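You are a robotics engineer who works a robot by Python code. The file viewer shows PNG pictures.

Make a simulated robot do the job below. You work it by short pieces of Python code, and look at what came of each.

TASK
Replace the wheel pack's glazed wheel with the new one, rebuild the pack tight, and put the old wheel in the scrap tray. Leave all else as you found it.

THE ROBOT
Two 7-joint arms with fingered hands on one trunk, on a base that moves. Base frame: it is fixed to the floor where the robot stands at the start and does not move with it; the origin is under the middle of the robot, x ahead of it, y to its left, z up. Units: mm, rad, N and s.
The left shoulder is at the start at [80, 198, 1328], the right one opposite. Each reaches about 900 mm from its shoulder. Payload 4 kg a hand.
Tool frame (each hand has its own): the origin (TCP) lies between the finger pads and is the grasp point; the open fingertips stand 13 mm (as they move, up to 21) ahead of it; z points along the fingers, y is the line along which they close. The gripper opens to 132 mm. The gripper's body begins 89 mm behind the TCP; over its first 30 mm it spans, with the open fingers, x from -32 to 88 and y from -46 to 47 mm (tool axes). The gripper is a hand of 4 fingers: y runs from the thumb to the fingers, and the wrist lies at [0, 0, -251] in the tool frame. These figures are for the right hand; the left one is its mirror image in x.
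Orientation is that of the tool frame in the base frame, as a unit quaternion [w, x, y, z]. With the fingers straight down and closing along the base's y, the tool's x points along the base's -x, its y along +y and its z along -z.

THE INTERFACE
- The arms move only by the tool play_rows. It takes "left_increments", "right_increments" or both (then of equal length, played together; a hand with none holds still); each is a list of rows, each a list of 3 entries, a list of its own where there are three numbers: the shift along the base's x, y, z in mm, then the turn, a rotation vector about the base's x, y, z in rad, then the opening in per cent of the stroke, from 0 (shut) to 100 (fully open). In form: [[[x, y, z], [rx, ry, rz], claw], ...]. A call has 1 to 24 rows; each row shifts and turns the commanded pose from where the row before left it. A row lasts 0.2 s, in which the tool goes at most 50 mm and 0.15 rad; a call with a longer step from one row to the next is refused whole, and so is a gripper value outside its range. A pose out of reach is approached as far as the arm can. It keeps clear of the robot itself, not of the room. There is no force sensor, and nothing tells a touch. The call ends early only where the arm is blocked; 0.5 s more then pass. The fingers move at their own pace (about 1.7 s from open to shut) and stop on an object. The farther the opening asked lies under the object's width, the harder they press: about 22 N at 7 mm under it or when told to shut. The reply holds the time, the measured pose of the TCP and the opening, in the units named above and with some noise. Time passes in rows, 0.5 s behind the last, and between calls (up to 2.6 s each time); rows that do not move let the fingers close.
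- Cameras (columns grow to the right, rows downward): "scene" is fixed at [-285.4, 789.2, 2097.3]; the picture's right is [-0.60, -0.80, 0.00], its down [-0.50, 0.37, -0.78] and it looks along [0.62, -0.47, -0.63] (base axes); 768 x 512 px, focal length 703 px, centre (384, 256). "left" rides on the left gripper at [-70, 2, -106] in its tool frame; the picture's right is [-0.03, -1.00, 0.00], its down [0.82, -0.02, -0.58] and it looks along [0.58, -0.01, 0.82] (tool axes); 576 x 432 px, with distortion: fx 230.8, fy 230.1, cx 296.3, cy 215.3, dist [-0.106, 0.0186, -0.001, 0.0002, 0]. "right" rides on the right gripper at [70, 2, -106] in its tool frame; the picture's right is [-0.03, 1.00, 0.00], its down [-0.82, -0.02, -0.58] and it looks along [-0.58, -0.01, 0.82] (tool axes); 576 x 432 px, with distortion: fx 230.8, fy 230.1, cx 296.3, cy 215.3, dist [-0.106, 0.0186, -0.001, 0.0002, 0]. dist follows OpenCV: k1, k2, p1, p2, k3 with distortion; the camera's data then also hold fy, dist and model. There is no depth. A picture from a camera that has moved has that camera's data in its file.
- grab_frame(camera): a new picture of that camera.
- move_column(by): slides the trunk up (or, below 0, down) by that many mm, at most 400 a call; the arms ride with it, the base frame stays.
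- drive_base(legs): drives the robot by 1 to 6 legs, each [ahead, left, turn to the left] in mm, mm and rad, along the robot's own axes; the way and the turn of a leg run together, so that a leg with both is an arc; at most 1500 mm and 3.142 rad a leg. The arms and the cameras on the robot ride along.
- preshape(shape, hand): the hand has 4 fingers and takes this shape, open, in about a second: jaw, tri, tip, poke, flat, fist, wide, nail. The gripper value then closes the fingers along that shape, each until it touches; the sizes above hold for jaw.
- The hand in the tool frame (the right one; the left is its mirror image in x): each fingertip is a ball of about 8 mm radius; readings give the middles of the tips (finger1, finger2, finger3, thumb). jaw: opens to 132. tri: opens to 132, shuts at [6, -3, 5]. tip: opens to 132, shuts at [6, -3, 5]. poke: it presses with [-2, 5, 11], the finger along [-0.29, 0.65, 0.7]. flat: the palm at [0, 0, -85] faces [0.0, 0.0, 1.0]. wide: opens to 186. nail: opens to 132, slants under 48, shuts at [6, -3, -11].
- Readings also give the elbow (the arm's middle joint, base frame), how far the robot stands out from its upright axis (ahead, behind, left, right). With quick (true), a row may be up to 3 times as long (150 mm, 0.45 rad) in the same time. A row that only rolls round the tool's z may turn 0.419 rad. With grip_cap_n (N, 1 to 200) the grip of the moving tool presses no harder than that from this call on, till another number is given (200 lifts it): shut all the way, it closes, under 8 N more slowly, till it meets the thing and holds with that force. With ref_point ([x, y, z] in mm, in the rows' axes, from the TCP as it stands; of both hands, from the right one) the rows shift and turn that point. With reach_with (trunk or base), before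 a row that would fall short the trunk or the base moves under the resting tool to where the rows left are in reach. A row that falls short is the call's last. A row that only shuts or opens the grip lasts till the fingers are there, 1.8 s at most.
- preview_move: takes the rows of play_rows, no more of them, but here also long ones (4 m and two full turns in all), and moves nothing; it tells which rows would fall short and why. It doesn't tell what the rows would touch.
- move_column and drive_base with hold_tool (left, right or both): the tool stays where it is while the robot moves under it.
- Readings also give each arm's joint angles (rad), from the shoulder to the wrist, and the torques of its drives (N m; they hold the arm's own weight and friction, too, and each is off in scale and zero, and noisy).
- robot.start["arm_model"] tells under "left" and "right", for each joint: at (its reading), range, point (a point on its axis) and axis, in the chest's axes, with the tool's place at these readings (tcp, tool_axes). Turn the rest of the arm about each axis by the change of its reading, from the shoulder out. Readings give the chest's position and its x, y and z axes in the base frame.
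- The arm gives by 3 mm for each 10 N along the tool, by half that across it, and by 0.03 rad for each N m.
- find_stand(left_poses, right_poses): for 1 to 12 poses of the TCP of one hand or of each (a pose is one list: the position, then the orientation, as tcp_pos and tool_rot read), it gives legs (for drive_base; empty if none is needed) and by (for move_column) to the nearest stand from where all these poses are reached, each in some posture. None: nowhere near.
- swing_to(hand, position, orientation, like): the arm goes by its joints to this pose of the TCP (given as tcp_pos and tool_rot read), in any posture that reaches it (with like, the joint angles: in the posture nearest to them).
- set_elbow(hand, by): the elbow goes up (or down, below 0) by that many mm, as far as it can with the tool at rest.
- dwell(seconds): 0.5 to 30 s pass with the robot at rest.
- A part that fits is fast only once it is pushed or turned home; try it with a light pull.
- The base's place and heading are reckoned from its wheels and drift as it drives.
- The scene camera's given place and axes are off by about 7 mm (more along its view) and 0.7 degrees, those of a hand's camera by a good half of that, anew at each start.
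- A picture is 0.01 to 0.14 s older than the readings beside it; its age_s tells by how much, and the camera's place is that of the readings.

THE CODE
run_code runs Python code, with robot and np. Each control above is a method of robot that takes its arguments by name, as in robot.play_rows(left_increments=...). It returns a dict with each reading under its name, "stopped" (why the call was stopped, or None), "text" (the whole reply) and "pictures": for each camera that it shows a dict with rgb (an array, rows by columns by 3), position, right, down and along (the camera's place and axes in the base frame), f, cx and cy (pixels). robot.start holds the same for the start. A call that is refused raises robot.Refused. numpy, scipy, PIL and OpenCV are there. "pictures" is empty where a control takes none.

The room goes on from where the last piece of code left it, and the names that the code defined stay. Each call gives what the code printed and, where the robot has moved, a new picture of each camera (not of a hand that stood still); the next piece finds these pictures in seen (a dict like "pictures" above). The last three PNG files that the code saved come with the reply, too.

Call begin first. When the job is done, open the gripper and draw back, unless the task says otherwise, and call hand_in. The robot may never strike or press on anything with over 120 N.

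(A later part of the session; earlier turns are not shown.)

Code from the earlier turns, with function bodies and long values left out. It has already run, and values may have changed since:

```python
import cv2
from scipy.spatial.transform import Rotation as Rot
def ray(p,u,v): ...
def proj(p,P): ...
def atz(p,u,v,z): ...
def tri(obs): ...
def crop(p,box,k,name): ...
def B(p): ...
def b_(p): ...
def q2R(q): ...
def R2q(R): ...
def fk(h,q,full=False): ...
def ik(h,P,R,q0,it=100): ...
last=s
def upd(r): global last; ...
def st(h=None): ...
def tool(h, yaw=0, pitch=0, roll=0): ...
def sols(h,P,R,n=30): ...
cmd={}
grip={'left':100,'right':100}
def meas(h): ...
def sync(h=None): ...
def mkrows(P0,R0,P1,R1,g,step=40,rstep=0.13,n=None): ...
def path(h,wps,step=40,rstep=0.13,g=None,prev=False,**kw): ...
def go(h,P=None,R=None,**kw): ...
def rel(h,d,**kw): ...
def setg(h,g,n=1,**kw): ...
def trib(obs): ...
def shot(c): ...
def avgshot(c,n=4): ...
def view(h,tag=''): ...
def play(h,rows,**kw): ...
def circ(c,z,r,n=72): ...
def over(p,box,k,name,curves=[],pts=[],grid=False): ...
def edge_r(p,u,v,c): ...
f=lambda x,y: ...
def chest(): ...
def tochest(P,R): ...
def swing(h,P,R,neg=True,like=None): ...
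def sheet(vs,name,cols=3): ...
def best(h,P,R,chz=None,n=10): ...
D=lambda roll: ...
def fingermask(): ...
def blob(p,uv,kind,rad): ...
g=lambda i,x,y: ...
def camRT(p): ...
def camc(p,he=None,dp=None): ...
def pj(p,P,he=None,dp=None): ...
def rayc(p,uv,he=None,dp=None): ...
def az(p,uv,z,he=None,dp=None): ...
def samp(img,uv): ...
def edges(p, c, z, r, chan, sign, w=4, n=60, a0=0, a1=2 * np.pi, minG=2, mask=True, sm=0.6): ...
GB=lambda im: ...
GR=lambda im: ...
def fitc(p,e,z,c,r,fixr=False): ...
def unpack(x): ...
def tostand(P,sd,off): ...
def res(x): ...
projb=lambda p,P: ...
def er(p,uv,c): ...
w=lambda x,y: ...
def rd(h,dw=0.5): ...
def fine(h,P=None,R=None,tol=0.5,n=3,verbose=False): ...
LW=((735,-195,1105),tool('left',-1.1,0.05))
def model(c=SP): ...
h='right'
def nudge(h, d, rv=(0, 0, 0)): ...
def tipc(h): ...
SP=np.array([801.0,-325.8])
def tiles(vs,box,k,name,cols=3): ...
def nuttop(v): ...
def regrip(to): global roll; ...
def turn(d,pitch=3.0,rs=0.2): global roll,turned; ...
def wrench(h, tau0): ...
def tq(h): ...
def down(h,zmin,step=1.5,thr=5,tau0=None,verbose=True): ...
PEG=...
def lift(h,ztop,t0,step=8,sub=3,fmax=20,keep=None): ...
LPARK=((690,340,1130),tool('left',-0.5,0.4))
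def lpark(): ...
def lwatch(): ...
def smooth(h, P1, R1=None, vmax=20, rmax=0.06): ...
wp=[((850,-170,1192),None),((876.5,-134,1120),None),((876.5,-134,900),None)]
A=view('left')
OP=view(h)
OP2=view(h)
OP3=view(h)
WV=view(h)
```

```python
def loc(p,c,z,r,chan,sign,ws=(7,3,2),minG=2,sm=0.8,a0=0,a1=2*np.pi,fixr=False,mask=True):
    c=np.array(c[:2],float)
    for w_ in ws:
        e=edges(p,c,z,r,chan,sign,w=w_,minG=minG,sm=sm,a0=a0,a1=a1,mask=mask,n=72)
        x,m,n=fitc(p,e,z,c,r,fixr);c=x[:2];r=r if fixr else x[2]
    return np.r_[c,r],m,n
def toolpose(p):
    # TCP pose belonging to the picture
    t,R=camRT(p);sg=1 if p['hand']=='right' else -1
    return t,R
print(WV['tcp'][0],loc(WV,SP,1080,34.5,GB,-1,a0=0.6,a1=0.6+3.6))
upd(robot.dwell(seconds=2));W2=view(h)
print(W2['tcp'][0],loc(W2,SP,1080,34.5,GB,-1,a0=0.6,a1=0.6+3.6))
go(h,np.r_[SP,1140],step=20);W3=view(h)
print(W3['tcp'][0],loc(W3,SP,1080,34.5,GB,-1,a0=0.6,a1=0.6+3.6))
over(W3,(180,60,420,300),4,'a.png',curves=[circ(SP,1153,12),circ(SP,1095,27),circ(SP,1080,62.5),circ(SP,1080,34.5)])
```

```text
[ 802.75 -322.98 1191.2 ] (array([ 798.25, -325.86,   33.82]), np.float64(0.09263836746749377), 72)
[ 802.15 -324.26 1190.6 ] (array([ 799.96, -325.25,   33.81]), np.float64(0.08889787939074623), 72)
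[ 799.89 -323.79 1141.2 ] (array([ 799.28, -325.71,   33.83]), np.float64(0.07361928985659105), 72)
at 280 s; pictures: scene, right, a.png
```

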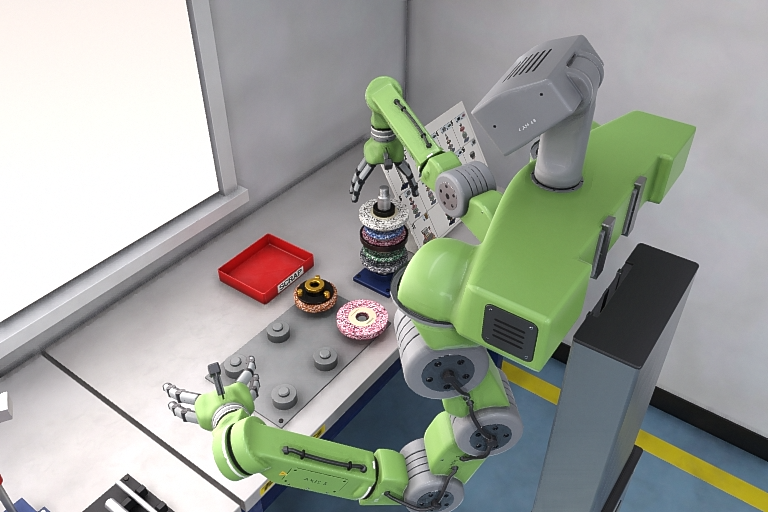

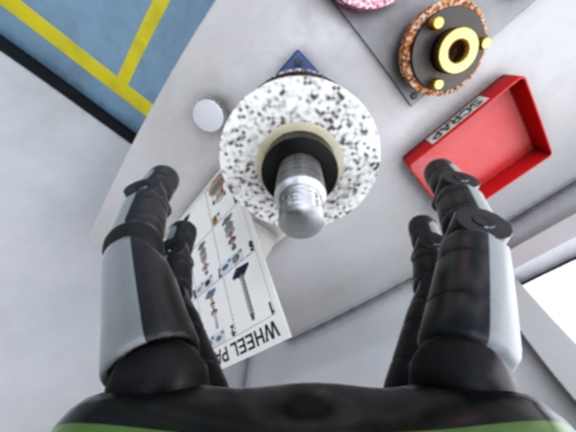

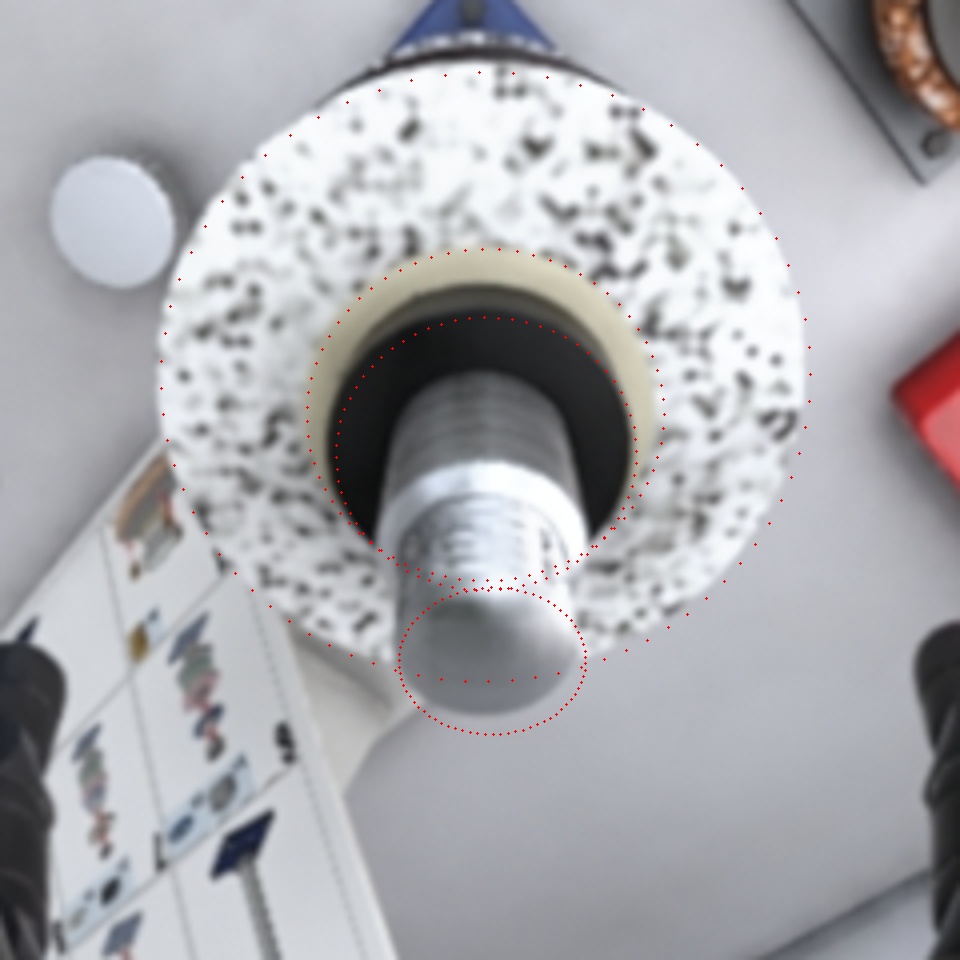

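```python
SP=np.array([800.4,-325.6])
def settle(h,P=None,tol=1.0,n=2,gain=0.8):
    P=cmd[h][0] if P is None else np.array(P,float);R=cmd[h][1]
    for i in range(n):
        Pm,Rm=rd(h,0.6);e=P-Pm;er_=Rot.from_matrix(R@Rm.T).as_rotvec()
        if np.linalg.norm(e)<tol and np.linalg.norm(er_)<0.006: break
        if np.linalg.norm(e)>12 or np.linalg.norm(er_)>0.1: raise RuntimeError('far off %s %s'%(e,er_))
        nudge(h,e*gain,er_*gain)
    else: Pm,Rm=rd(h,0.6)
    cmd[h]=(P,R);print('settled',Pm,Rot.from_matrix(Rm@R.T).as_rotvec()*1000)
go(h,np.r_[SP,1102],step=15);settle(h)
t0=tq(h)
go(h,np.r_[SP,1079.5],step=6);print(meas(h)[0],wrench(h,t0));settle(h)
setg(h,72);setg(h,72,n=2);print(tipc(h),last['right_grip_width'],last['right_fingertips'])
W0=view(h)
t0=tq(h)
lift(h,1090,t0,step=3.5)
```

```text
settled [ 800.35 -327.79 1101.  ] [ 0.69 -2.74  2.97]
[ 800.37 -327.38 1077.5 ] [-0.94  0.68  0.14]
settled [ 801.11 -325.62 1078.8 ] [ 5.49  1.39 -1.39]
centre in tool [-0.88 -0.41] R 66.8 -> bench [ 801.39 -326.72 1078.89] 116.2 [[17.3, 63.8, 6.2], [-18.0, 64.2, 6.2], [-18.8, -64.7, 6.3], [19.4, -64.1, 6.0]]
1083.0 [ 802.23 -326.06 1079.9 ] F [-0.74  1.78 -4.73] tilt [1.02 1.72 1.03]
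1086.5 [ 802.18 -326.26 1085.4 ] F [ 0.21  0.89 -6.34] tilt [ 0.    0.   -1.39]
1090.0 [ 801.23 -324.19 1088.  ] F [-1.42  0.89 -6.12] tilt [ 0.    0.   -1.39]
at 292 s; pictures: scene, right
```

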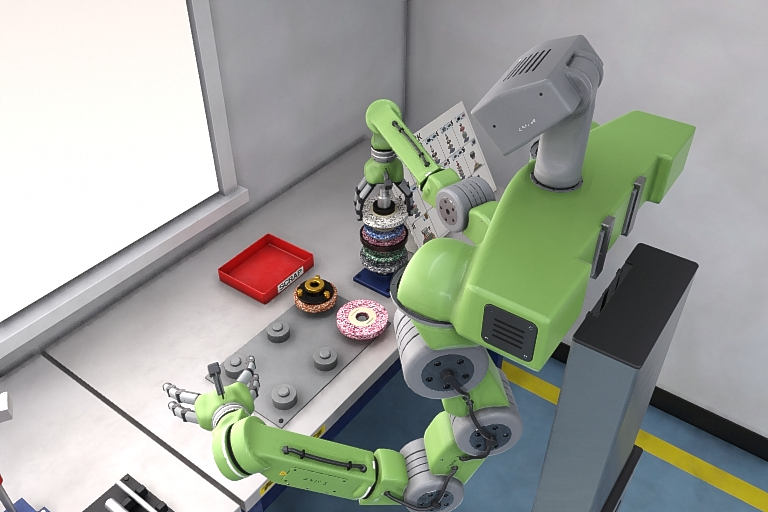

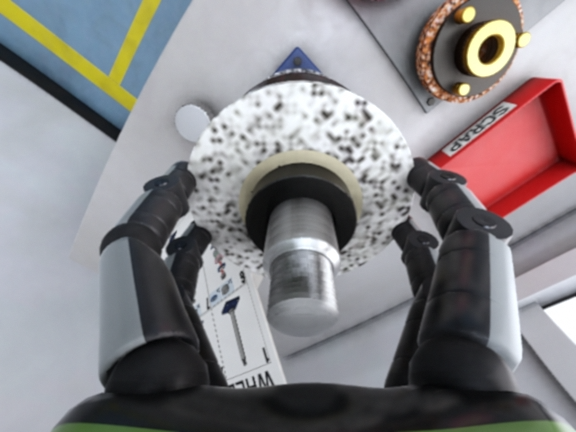

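```python
Wup=[]
lift(h,1185,t0,step=16,sub=4,keep=Wup)
wp=[((860,-160,1185),None),(np.r_[PEG['BM'],1080],None),(np.r_[PEG['BM'],895],None)]
r=path(h,wp,prev=True)
tiles([W0]+Wup[1:],(200,110,400,310),2.5,'b.png')
```

```text
1106.0 [ 801.62 -324.31 1104.6 ] F [-0.54  1.77 -5.04] tilt [-1.02 -1.72 -1.39]
1122.0 [ 802.21 -326.16 1119.9 ] F [-2.25  2.54 -6.  ] tilt [-1.72  1.02 -1.39]
1138.0 [ 800.06 -325.3  1135.8 ] F [-0.7   1.41 -6.41] tilt [-1.72  1.02 -1.39]
1154.0 [ 802.3  -326.19 1153.9 ] F [-0.32  0.16 -4.98] tilt [-1.72  1.02 -1.39]
1170.0 [ 802.47 -324.25 1169.9 ] F [ 1.74 -1.24 -5.95] tilt [-1.72  1.02 -1.39]
1185.0 [ 800.39 -324.57 1184.3 ] F [-0.11 -0.18 -4.86] tilt [-1.72  1.02 -1.39]
right hand would fall short: row 3 (row 3: the arm is stretched; short by 42.0 mm and 0.0 rad; the last pose is in reach with the trunk moved by -50.0 mm; with reach_with the robot looks for a place from which the rows are in reach)
right fingertips at the last pose, as now bent (base frame): [[853.0, 323.0, 888.0], [884.0, 305.0, 888.0], [827.0, 196.0, 888.0], [795.0, 213.0, 888.0]]
at 301 s; pictures: scene, right, b.png
```

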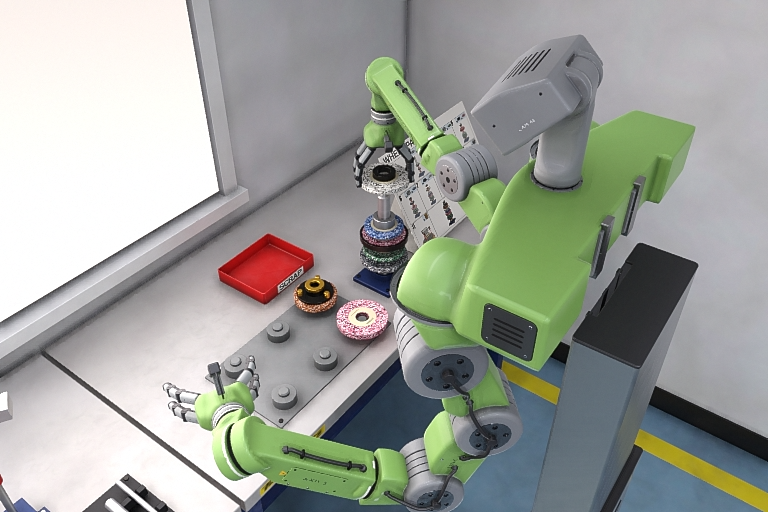

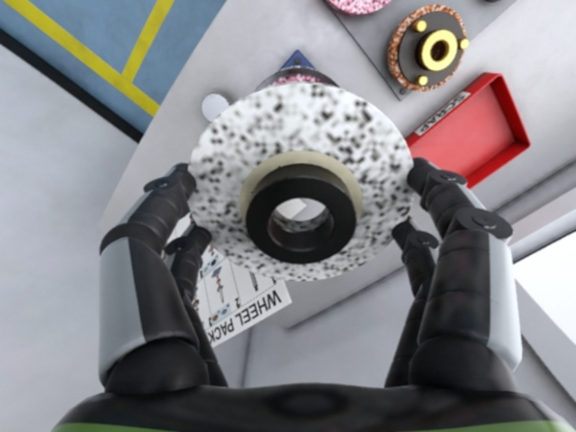

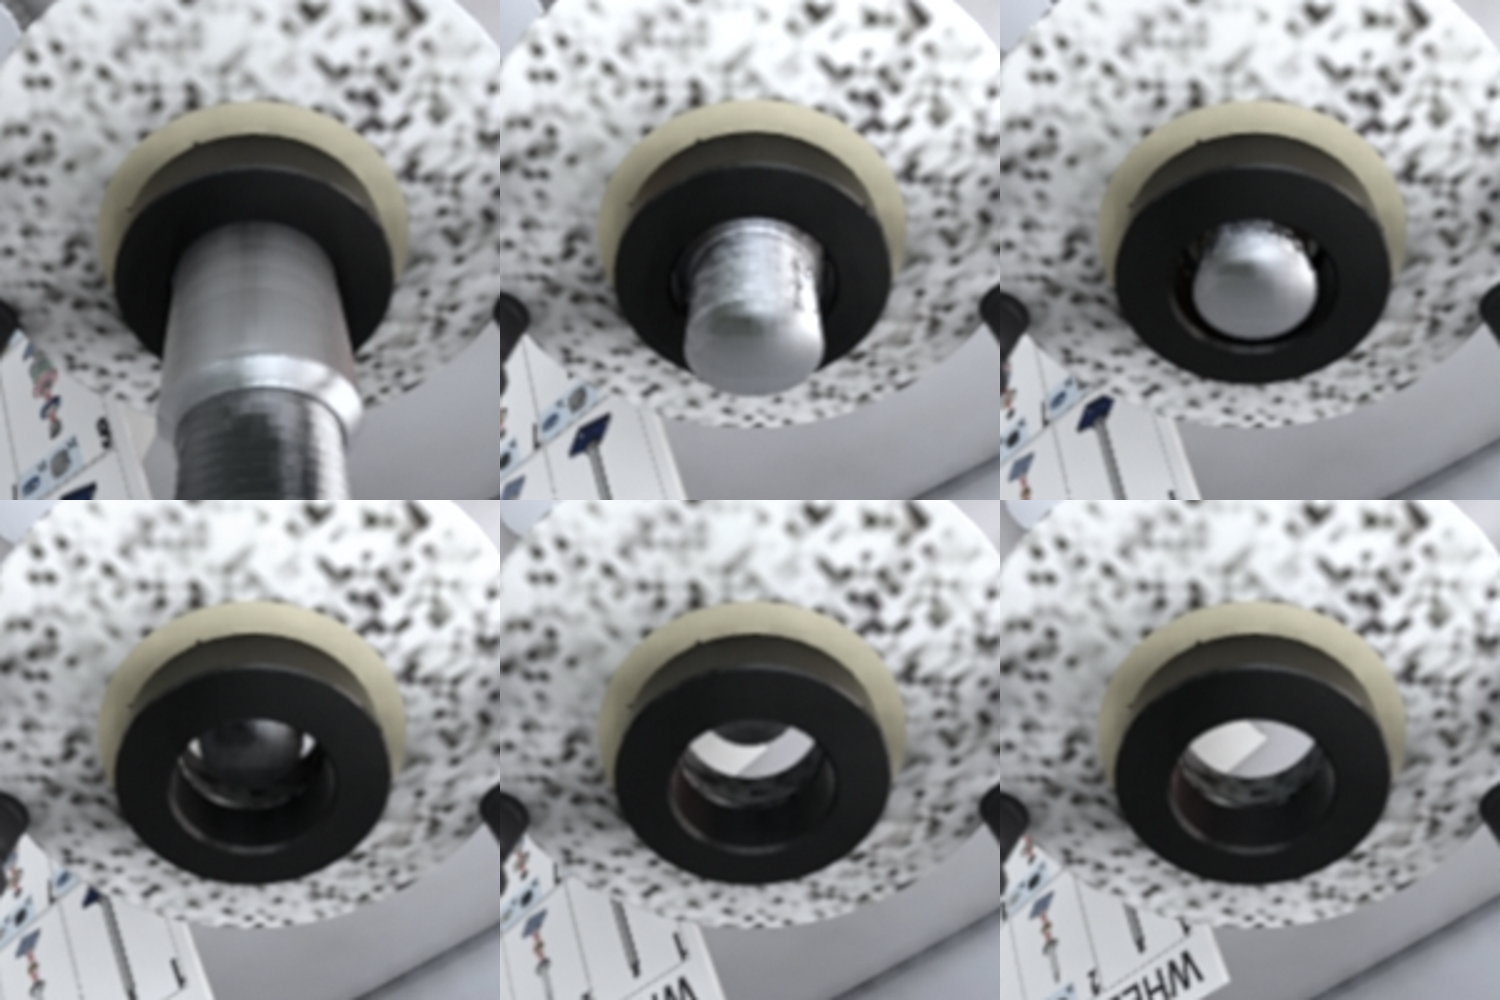

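```python
def column(by,**kw):
    upd(robot.move_column(by=by,**kw))
    for hh in ['left','right']:
        if kw.get('hold_tool') not in (hh,'both'): cmd[hh]=(cmd[hh][0]+[0,0,by],cmd[hh][1])
smooth(h,(860,-160,1185))
smooth(h,np.r_[PEG['BM'],1090])
column(-110);st()
print(cmd[h][0])
smooth(h,np.r_[PEG['BM'],922]);settle(h)
smooth(h,np.r_[PEG['BM'],912],vmax=5);print(meas(h)[0])
print(down(h,893,step=2,thr=5))
A=view('left');crop(A,(330,40,520,220),5,'a.png')
```

```text
left pos(bench) [ 694.07  341.94 1021.  ] x [-0.34  0.19 -0.92] z [ 0.81 -0.44 -0.39] w 132.0 q [ 0.75 -0.46  0.69  1.87  1.64 -1.84  1.19] elbow [279.39 259.16 996.2 ]
right pos(bench) [879.7    6.04 979.4 ] x [-0.71  0.71 -0.  ] z [ 0. -0. -1.] w 114.6 q [-0.23  0.87  0.6   0.29  0.77 -2.19  0.22] elbow [ 578.51  -69.74 1210.5 ]
t 311.2 base [173.5, 117.2, 0.307] chest [ 207.38   62.07 1300.4 ] [-709.0, 131.0]
[877.7   5.  980. ]
settled [877.65   5.51 923.  ] [ 2.74  0.69 -1.39]
[879.42   5.81 911.  ]
cmd z 908.0 [878.76   5.38 909.5 ] F [-0.01  0.52 -0.08]
cmd z 906.0 [878.31   3.53 908.5 ] F [-0.1   0.31  0.05]
cmd z 904.0 [877.4    4.33 906.  ] F [-0.28 -0.05  1.36]
cmd z 902.0 [877.5   4.3 905.6] F [0.11 0.59 5.11]
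True
at 321 s; pictures: scene, right, left, a.png
```

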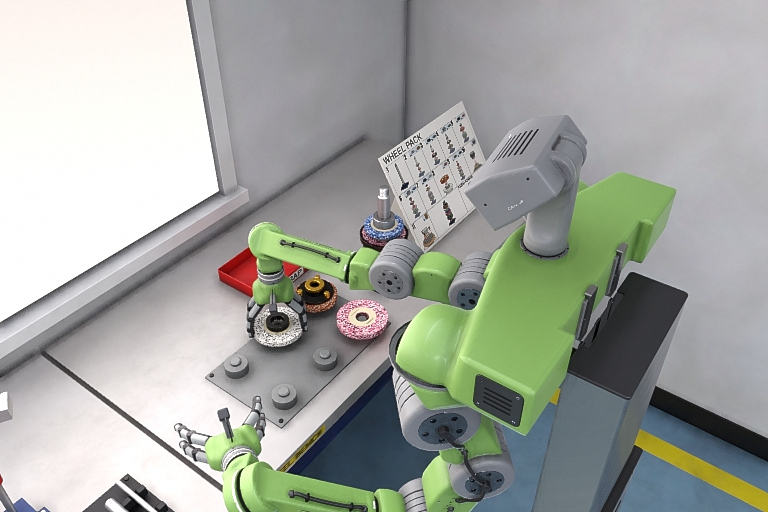

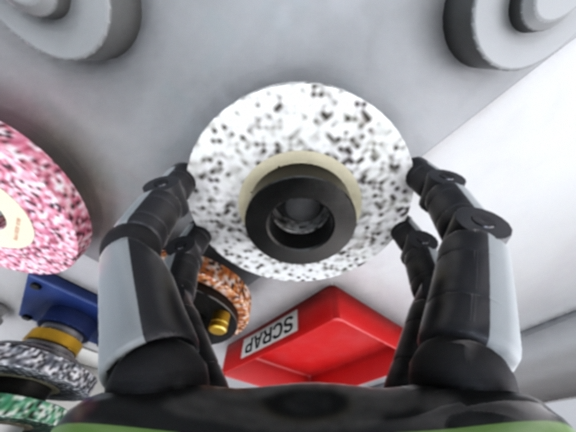

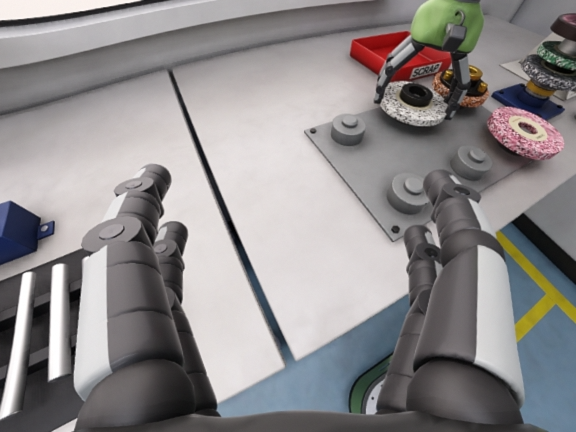

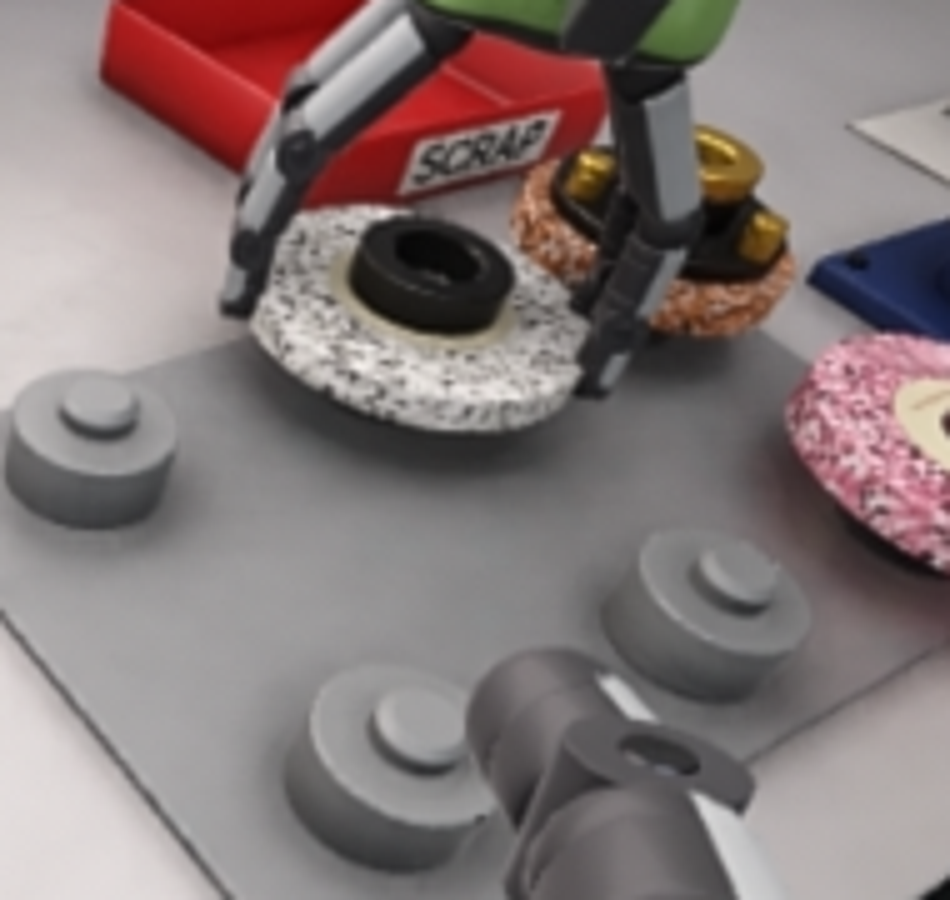

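```python
WP=view(h);WP['pose']=meas(h)
setg(h,100)
go(h,np.r_[PEG['BM'],960],step=15);WP3=view(h)
go(h,(820,-20,1010))
def side(yaw,pit): return tool('right',yaw,pit)
def tcp_for(c,R,off=(-18,0,2)): return np.array(c,float)-R@np.array(off,float)
for chz in [1250,1300,1380]:
  for nm,c,yaw in [('pink',np.r_[SP,1006],-0.3),('pink',np.r_[SP,1006],0.0),('top',np.r_[SP,1185],-0.3),('top',np.r_[SP,1185],0),('FR',np.r_[PEG['FR'],899],0),('FM',np.r_[PEG['FM'],899],0.2),('FL',np.r_[PEG['FL'],899],0.5)]:
    R=side(yaw,0.55);o=best(h,tcp_for(c,R),R,chz,14)
    print(chz,nm,yaw,None if o is None else ('%.2f'%o[0],o[1],o[2]))
```

```text
1250 pink -0.3 ('0.33', array([ 0.4 ,  0.28, -0.04,  2.24,  0.62, -1.76,  2.06]), array([ 192.82, -245.29, -315.02]))
1250 pink 0.0 ('0.75', array([ 0.57, -0.2 ,  0.91,  1.57,  0.97, -1.63,  1.64]), array([ 166.69, -253.1 , -267.96]))
1250 top -0.3 ('0.41', array([ 0.4 ,  0.47,  0.55,  1.91,  1.03, -2.45,  2.5 ]), array([ 298.47, -290.12, -206.96]))
1250 top 0 ('0.46', array([ 0.57,  0.46,  0.6 ,  1.8 ,  1.4 , -2.4 ,  2.33]), array([ 280.97, -326.23, -200.08]))
1250 FR 0 ('0.44', array([ 0.  , -0.51,  0.45,  2.12,  0.33, -1.23,  1.92]), array([  24.59, -197.3 , -316.3 ]))
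1250 FM 0.2 ('0.47', array([-0.39, -0.68,  0.87,  1.78,  0.1 , -1.13,  2.1 ]), array([  43.68, -212.21, -288.25]))
1250 FL 0.5 ('0.75', array([-0.6 , -0.4 ,  0.74,  1.67,  0.2 , -1.17,  2.01]), array([ 100.18, -183.15, -300.54]))
1300 pink -0.3 ('0.87', array([ 0.4 , -0.28,  0.79,  1.67,  0.47, -1.37,  1.88]), array([ 141.33, -223.56, -290.2 ]))
1300 pink 0.0 ('0.67', array([ 0.57,  0.03,  0.33,  1.89,  0.96, -1.6 ,  1.61]), array([ 163.19, -250.84, -311.6 ]))
1300 top -0.3 ('0.45', array([ 0.4 ,  0.48,  0.26,  2.11,  0.93, -2.32,  2.4 ]), array([ 279.05, -281.84, -248.84]))
1300 top 0 ('0.69', array([ 0.57,  0.24,  0.72,  1.76,  1.24, -2.17,  2.11]), array([ 246.92, -304.42, -229.53]))
1300 FR 0 ('0.39', array([ 0.  , -0.38,  0.13,  2.18,  0.28, -1.07,  1.87]), array([  12.09, -197.29, -327.82]))
1300 FM 0.2 ('0.33', array([-0.39, -0.82,  1.04,  1.52, -0.03, -0.87,  2.09]), array([  32.94, -216.67, -270.61]))
1300 FL 0.5 ('0.78', array([-0.6 , -0.25,  0.39,  1.78,  0.16, -1.06,  1.99]), array([  93.91, -187.49, -323.91]))
1380 pink -0.3 ('0.89', array([ 0.4 , -0.26,  0.58,  1.65,  0.4 , -1.11,  1.77]), array([ 119.09, -214.15, -310.13]))
1380 pink 0.0 ('0.84', array([ 0.57, -0.31,  0.79,  1.42,  0.89, -1.21,  1.28]), array([ 128.38, -228.62, -291.8 ]))
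1380 top -0.3 ('0.74', array([ 0.4 , -0.02,  0.71,  1.83,  0.65, -1.81,  2.09]), array([ 200.6 , -248.62, -274.02]))
1380 top 0 ('0.41', array([ 0.57,  0.4 ,  0.05,  2.16,  1.14, -2.02,  1.97]), array([ 223.29, -289.24, -290.25]))
1380 FR 0 ('0.44', array([ 0.  , -0.71,  0.72,  1.56,  0.15, -0.63,  1.75]), array([   5.47, -197.25, -294.62]))
1380 FM 0.2 ('0.73', array([-0.39, -0.42,  0.32,  1.76, -0.08, -0.77,  2.1 ]), array([  32.93, -216.67, -323.85]))
1380 FL 0.5 ('0.82', array([-0.6 , -0.34,  0.51,  1.46,  0.02, -0.73,  1.95]), array([  87.41, -191.96, -317.46]))
at 325 s; pictures: scene, right
```

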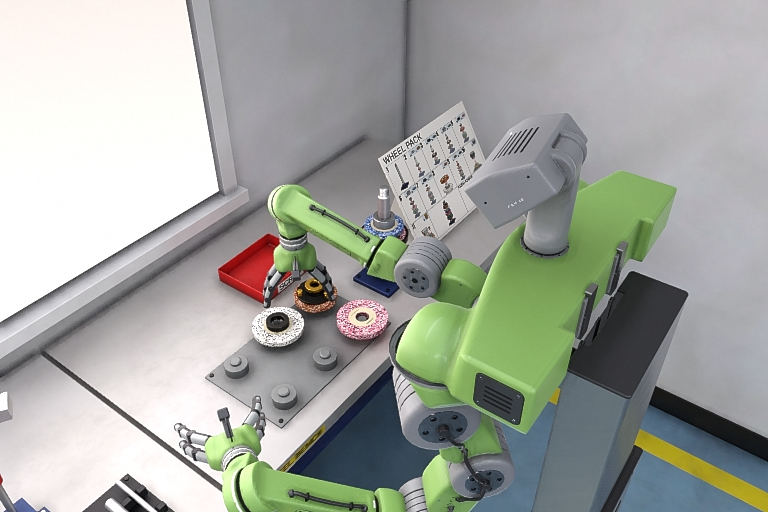

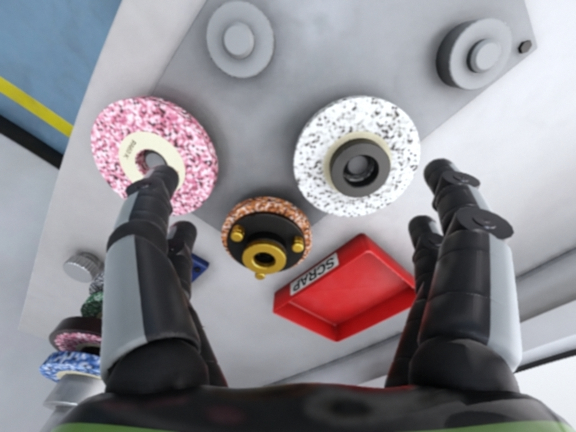

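```python
PIT=0.55;OFFS=(-18,0,5)
Rn=side(0.2,PIT)
cN=np.r_[726.9,-134.6,900]
Pn=tcp_for(cN,Rn,OFFS)
wp=[((780,-60,1030),tool(h,0.2,1.2,-1.2)),((720,-110,1010),tool(h,0.2,0.8,0)),(Pn+[0,0,70],Rn)]
r=path(h,wp+[(Pn,None)],prev=True)
if 'every row' in r['text']:
    path(h,wp);settle(h)
    A=view(h);print(loc(A,cN,906,34.5,GB,-1))
    go(h,Pn+[0,0,25],step=15);settle(h)
    A2_=view(h);print(loc(A2_,cN,906,34.5,GB,-1));st(h)
```

```text
every row is in reach
right fingertips at the last pose, as now bent (base frame): [[787.0, 26.0, 932.0], [770.0, 17.0, 901.0], [700.0, 147.0, 901.0], [718.0, 157.0, 932.0]]
STOPPED stopped in row 20 (right hand): the arm was blocked (arm near the robot's body); the commanded pose is now the measured one
["stopped in row 20 (right hand): the arm was blocked (arm near the robot's body); the commanded pose is now the measured one"]
right pos(bench) [ 721.44 -114.26 1008.1 ] x [0.67 0.14 0.73] z [ 0.72  0.14 -0.68] w 131.9 q [ 0.07 -0.75  1.18  1.78  0.7  -1.69  1.88] elbow [ 274.83 -134.1  1026.4 ]
t 330.0 base [173.5, 117.2, 0.307] chest [ 206.22   60.64 1287.5 ] [-697.0, 143.0]
Traceback (most recent call last):
  File "code56", line 9, in <module>
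    path(h,wp);settle(h)
    ~~~~^^^^^^
  File "code6", line 27, in path
    ok=play(h,rows,**kw)
  File "code16", line 6, in play
    print([l for l in r['text'].split('\n') if 'short' in l or 'stop' in l or 'block' in l]);sync(h);st(h);raise RuntimeError('move fell short')
                                                                                                           ^^^^^^^^^^^^^^^^^^^^^^^^^^^^^^^^^^^^^
RuntimeError: move fell short
at 330 s; pictures: scene, right
```

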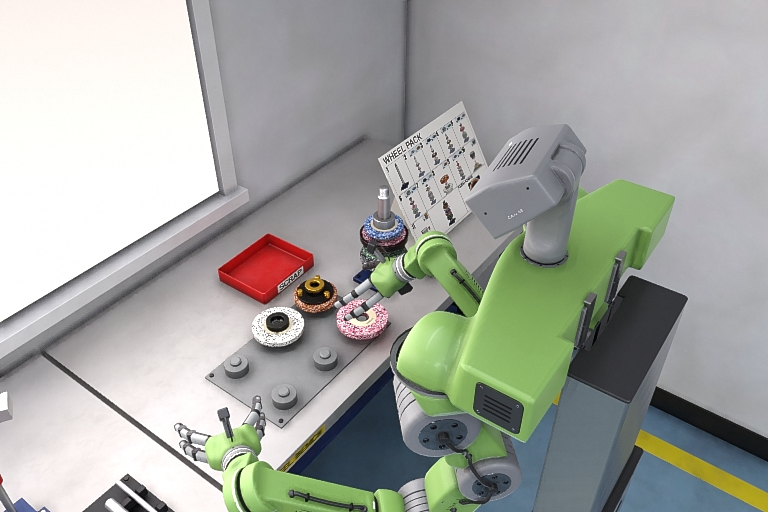

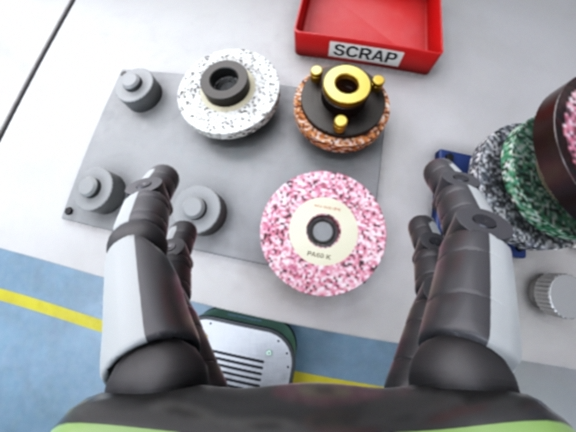

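```python
r=upd(robot.set_elbow(hand='right',by=-45));sync();st()
r=path(h,[(Pn+[0,0,70],Rn),(Pn,None)],prev=True)
```

```text
left pos(bench) [ 693.45  341.61 1020.7 ] x [-0.34  0.19 -0.92] z [ 0.81 -0.43 -0.39] w 132.0 q [ 0.74 -0.57  0.93  1.75  1.64 -1.84  1.19] elbow [284.19 258.12 992.9 ]
right pos(bench) [ 721.06 -114.15 1008.6 ] x [0.67 0.14 0.73] z [ 0.72  0.14 -0.68] w 131.9 q [ 0.06 -0.66  1.09  1.85  0.74 -1.78  1.93] elbow [ 286.47 -136.05 1008.5 ]
t 330.9 base [173.5, 117.2, 0.307] chest [ 205.41   60.37 1279.7 ] [-697.0, 143.0]
every row is in reach
right fingertips at the last pose, as now bent (base frame): [[788.0, 27.0, 930.0], [771.0, 18.0, 899.0], [701.0, 148.0, 899.0], [719.0, 157.0, 931.0]]
at 331 s; pictures: scene
```

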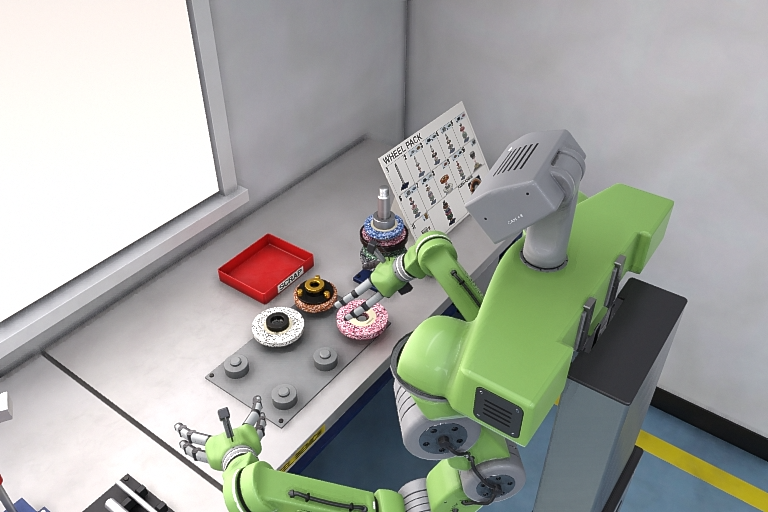

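```python
upd(robot.drive_base(legs=[[-85,0,0]]));sync();st()
r=path(h,[(Pn+[0,0,70],Rn),(Pn,None)],prev=True)
go(h,Pn+[0,0,70],Rn,step=25);settle(h)
A=view(h);print(loc(A,cN,906,34.5,GB,-1))
go(h,Pn+[0,0,25],step=15);settle(h)
A2_=view(h);print(loc(A2_,cN,906,34.5,GB,-1));st(h)
```

```text
left pos(bench) [ 606.55  344.83 1019.7 ] x [-0.34  0.19 -0.92] z [ 0.81 -0.43 -0.39] w 132.0 q [ 0.74 -0.57  0.93  1.75  1.64 -1.83  1.19] elbow [194.09 256.25 992.6 ]
right pos(bench) [ 636.6  -111.87 1008.2 ] x [0.67 0.14 0.73] z [ 0.72  0.15 -0.68] w 131.9 q [ 0.07 -0.66  1.09  1.85  0.74 -1.78  1.93] elbow [ 199.46 -136.66 1008.9 ]
t 332.6 base [95.2, 91.6, 0.309] chest [ 118.62   59.79 1279.3 ] [-689.0, 151.0]
every row is in reach
right fingertips at the last pose, as now bent (base frame): [[788.0, 26.0, 930.0], [771.0, 17.0, 900.0], [701.0, 147.0, 900.0], [719.0, 157.0, 931.0]]
settled [ 732.82 -134.32  986.8 ] [ 5.48 -1.83  4.88]
(array([ 727.05, -132.65,   34.36]), np.float64(0.10126039457064806), 72)
settled [ 732.44 -133.16  943.8 ] [3.95 2.72 3.98]
(array([ 726.84, -134.71,   34.32]), np.float64(0.0736133812005022), 72)
right pos(bench) [ 732.44 -133.16  943.8 ] x [0.51 0.1  0.85] z [ 0.83  0.17 -0.52] w 131.9 q [ 0.14 -0.43  0.8   1.58  0.66 -1.16  1.52] elbow [ 226.58 -140.59  995.5 ]
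t 341.3 base [95.6, 91.8, 0.309] chest [ 121.15   59.55 1291.8 ] [-702.0, 138.0]
at 341 s; pictures: scene, right, left
```

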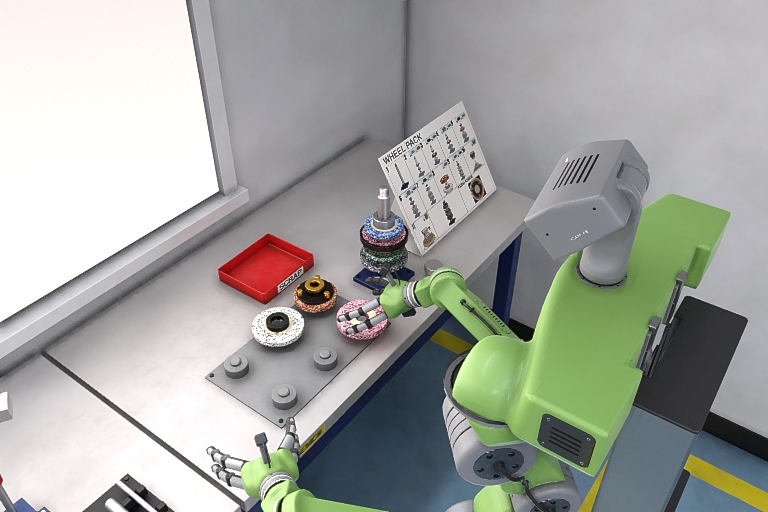

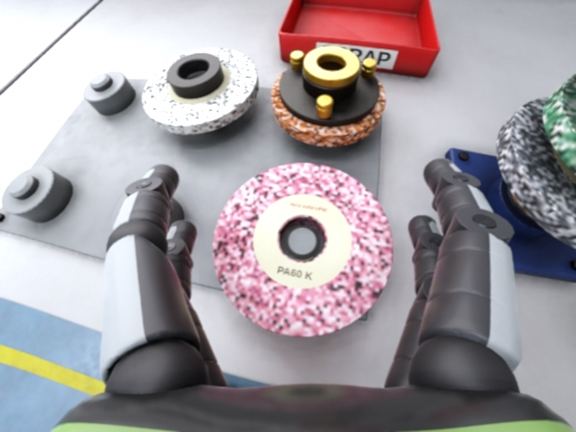

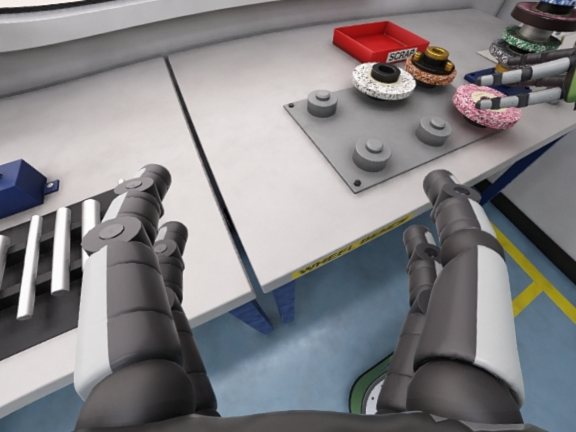

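```python
cN=np.r_[726.9,-134.6,898.5];Pn=tcp_for(cN,Rn,OFFS)
t0=tq(h)
go(h,Pn,step=6);print(wrench(h,t0));settle(h)
PA=view(h)
def tips(h):
    P,R=meas(h);T=np.array(last[h+'_fingertips']);return T,(P+T@R.T)
setg(h,84);setg(h,84,n=2);print(last['right_grip_width'],*tips(h),sep='\n')
PB=view(h);t0=tq(h)
lift(h,Pn[2]+6,t0,step=3)
upd(robot.dwell(seconds=1.5))
PC=view(h);print(*tips(h),sep='\n')
tiles([PA,PB,PC],(160,140,450,380),2,'a.png')
A=view('left');crop(A,(420,40,576,160),7,'b.png')
```

```text
[-1.64  0.01  0.88]
settled [ 733.25 -132.57  916.4 ] [-1.24  3.94  0.71]
112.7
[[ 16.8  63.    4.9]
 [-17.6  66.9   4. ]
 [-18.1 -66.8   4.1]
 [ 19.2 -64.1   5.7]]
[[ 758.38 -191.86  928.01]
 [ 740.75 -199.47  899.19]
 [ 713.89  -68.49  898.56]
 [ 734.91  -66.93  929.5 ]]
919.5 [ 733.36 -134.28  917.3 ] F [ 0.19  0.38 -2.24] tilt [ 1.4   2.06 -0.27]
922.5 [ 733.21 -133.71  920.9 ] F [ 0.48  0.41 -2.79] tilt [-0.34  2.15 -1.22]
[[ 16.8  63.    4.9]
 [-17.6  66.9   4. ]
 [-18.1 -66.8   4.1]
 [ 19.2 -64.1   5.7]]
[[ 758.26 -192.65  932.75]
 [ 740.62 -200.19  903.92]
 [ 713.99  -69.17  903.42]
 [ 735.01  -67.68  934.36]]
at 352 s; pictures: scene, right, a.png, b.png
```

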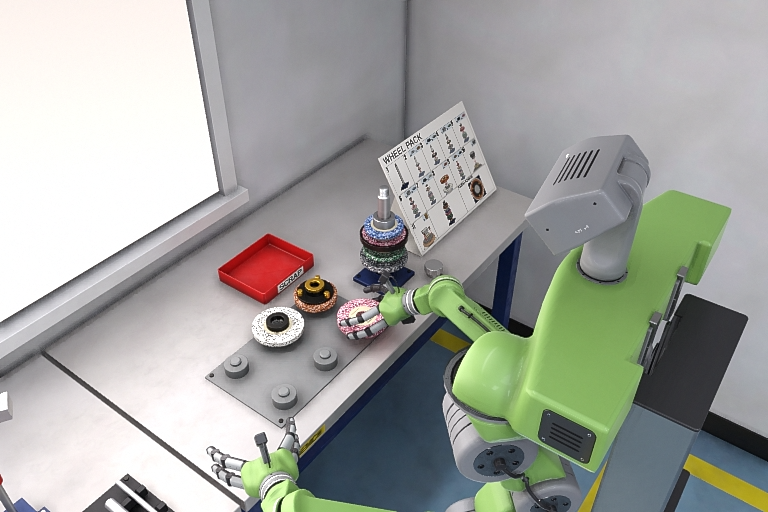

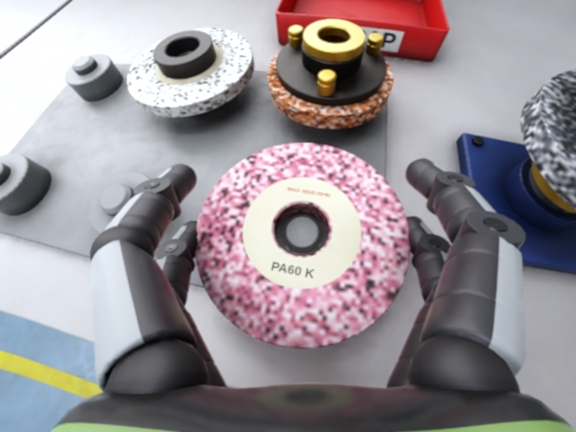

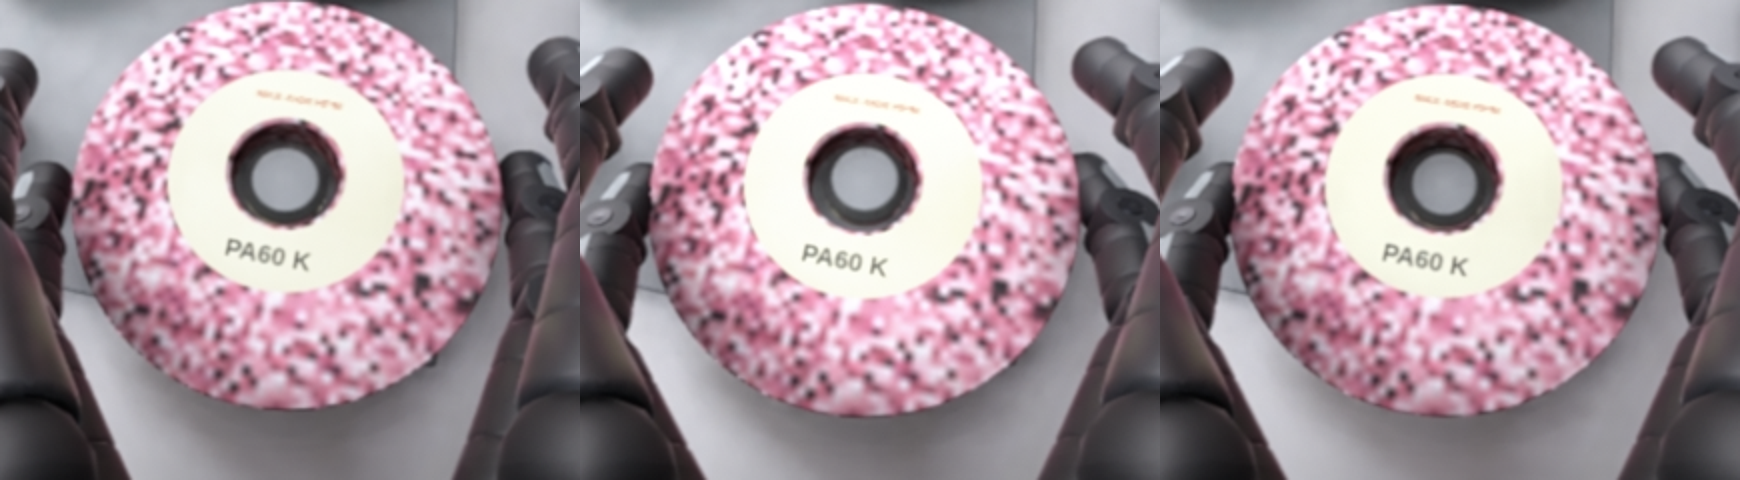

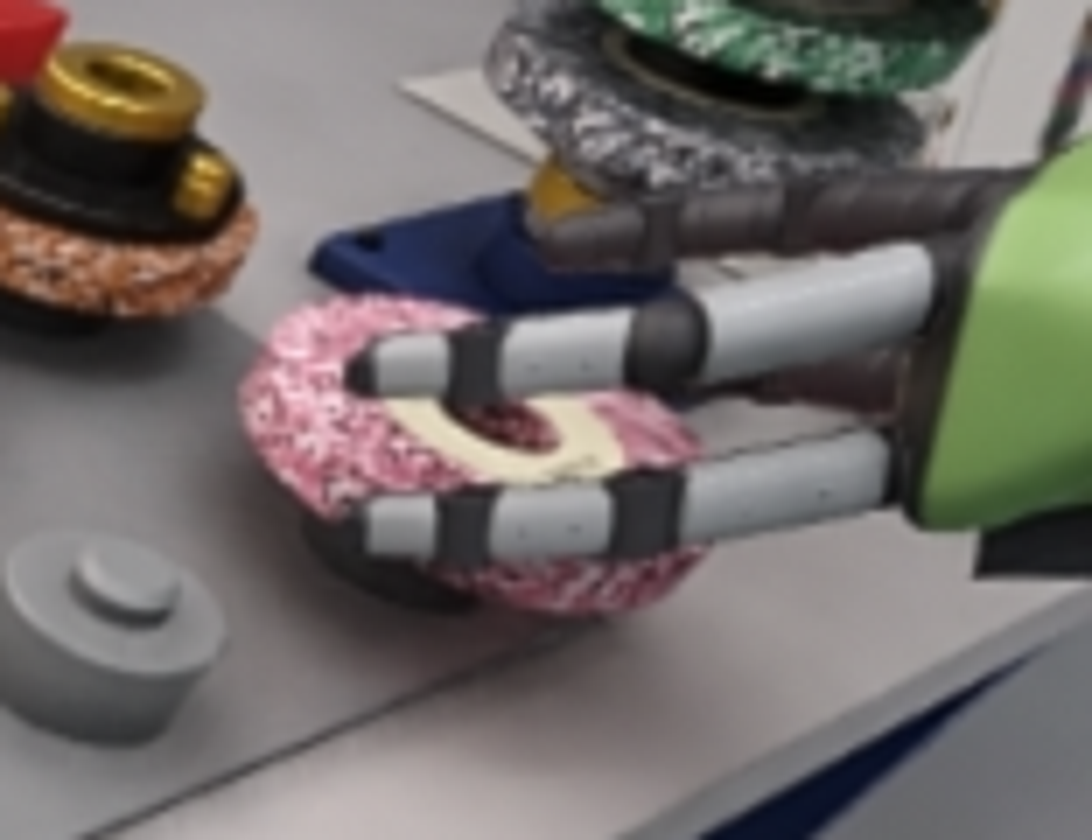

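```python
def pitchabout(h,c,R): go(h,tcp_for(c,R,OFFS),R,rstep=0.05,step=10)
def texshift(a,b,box):
    g=lambda p:cv2.GaussianBlur(p['rgb'].mean(2).astype(np.float32),(0,0),0.8)[box[1]:box[3],box[0]:box[2]]
    (dx,dy),r=cv2.phaseCorrelate(g(a),g(b),cv2.createHanningWindow((box[2]-box[0],box[3]-box[1]),cv2.CV_32F));return round(dx,2),round(dy,2)
def rep(a,b): print('far',texshift(a,b,(275,146,335,178)),'near',texshift(a,b,(270,298,334,340)),'L',texshift(a,b,(205,215,243,265)),'R',texshift(a,b,(364,215,402,265)))
rep(PB,PC)
c=cN+[0,0,14]
pitchabout(h,c,Rn);rep(PB,view(h))
pitchabout(h,c,side(0.2,PIT+0.12));upd(robot.dwell(seconds=1));rep(PB,view(h))
pitchabout(h,c,Rn);upd(robot.dwell(seconds=10));rep(PB,view(h))
pitchabout(h,cN+[0,0,7],Rn)
print(down(h,Pn[2]-5,step=1.5,thr=3))
rep(PB,view(h))
```

```text
far (0.35, 0.17) near (0.3, 0.06) L (0.71, -0.17) R (0.12, -0.11)
far (0.39, 0.24) near (0.3, -0.05) L (0.75, -0.24) R (0.21, -0.12)
far (0.39, 0.09) near (0.4, -0.29) L (0.87, -0.39) R (0.13, -0.41)
far (0.37, 0.19) near (0.39, -0.25) L (0.93, -0.32) R (0.1, -0.36)
cmd z 920.5 [ 733.7  -133.13  919.8 ] F [ 1.49  0.2  -0.68]
cmd z 919.0 [ 733.36 -133.23  918.5 ] F [-0.34 -0.2   0.43]
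cmd z 917.5 [ 733.96 -133.31  916.5 ] F [ 3.25  0.17 -0.87]
cmd z 916.0 [ 733.89 -133.18  916.5 ] F [-0.04 -0.55  1.53]
cmd z 914.5 [ 733.76 -132.94  916.1 ] F [ 2.63 -1.08  5.15]
True
far (0.61, -0.32) near (0.72, -0.18) L (0.96, -0.5) R (0.6, -0.64)
at 369 s; pictures: scene, right
```

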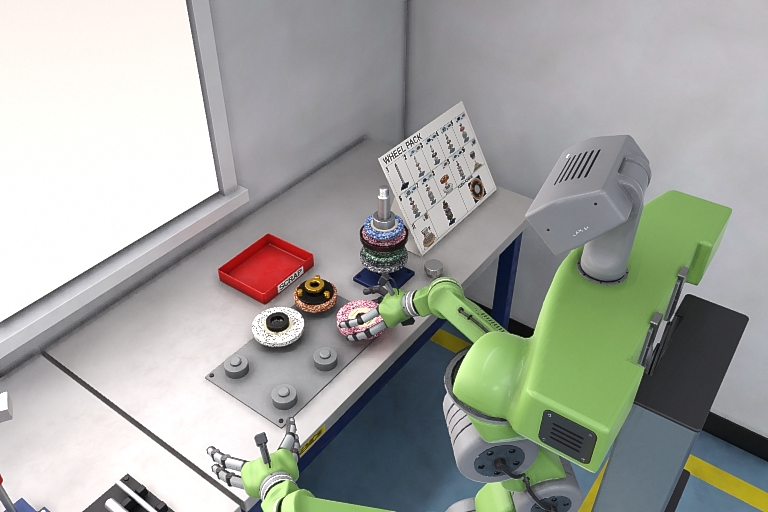

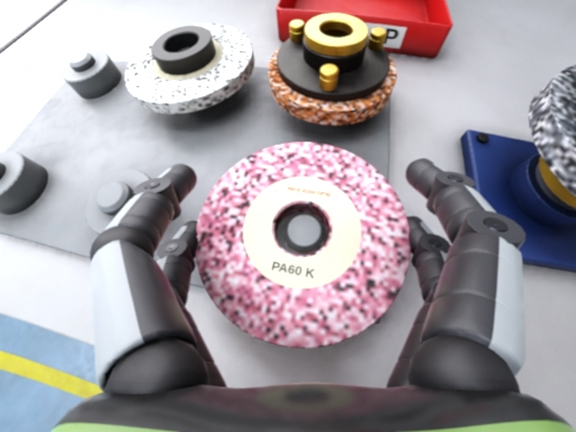

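```python
rel(h,[0,0,1.5])
setg(h,100)
rel(h,[0,0,50],step=12)
Rs=side(-0.2,PIT)
cB=np.r_[SP,1034];Pb=tcp_for(cB,Rs,OFFS)
back=np.array([-np.cos(-0.2),-np.sin(-0.2),0])
wp=[((680,-170,1040),side(0,PIT)),(Pb+back*120+[0,0,20],Rs),(Pb+back*50+[0,0,10],None)]
r=path(h,wp+[(Pb,None),(Pb+[0,0,150],None)],prev=True)
path(h,wp,step=25);settle(h)
A=view(h);st(h)
over(A,(170,30,430,330),4,'a.png',curves=[circ(SP,1065.5,27),circ(SP,1040,50),circ(SP,1012,62.5)])
```

```text
every row is in reach
right fingertips at the last pose, as now bent (base frame): [[887.0, -150.0, 1214.0], [869.0, -147.0, 1182.0], [856.0, -10.0, 1182.0], [873.0, -3.0, 1215.0]]
settled [ 756.28 -317.37 1062.  ] [ 0.8   1.99 -4.4 ]
right pos(bench) [ 756.28 -317.37 1062.  ] x [ 0.51 -0.11  0.85] z [ 0.83 -0.17 -0.52] w 131.0 q [ 0.39 -0.26  1.06  1.41  0.56 -1.42  1.83] elbow [ 297.06 -172.48 1041.  ]
t 378.3 base [95.6, 91.8, 0.309] chest [ 120.9    59.41 1294.5 ] [-704.0, 136.0]
at 378 s; pictures: scene, right, a.png
```

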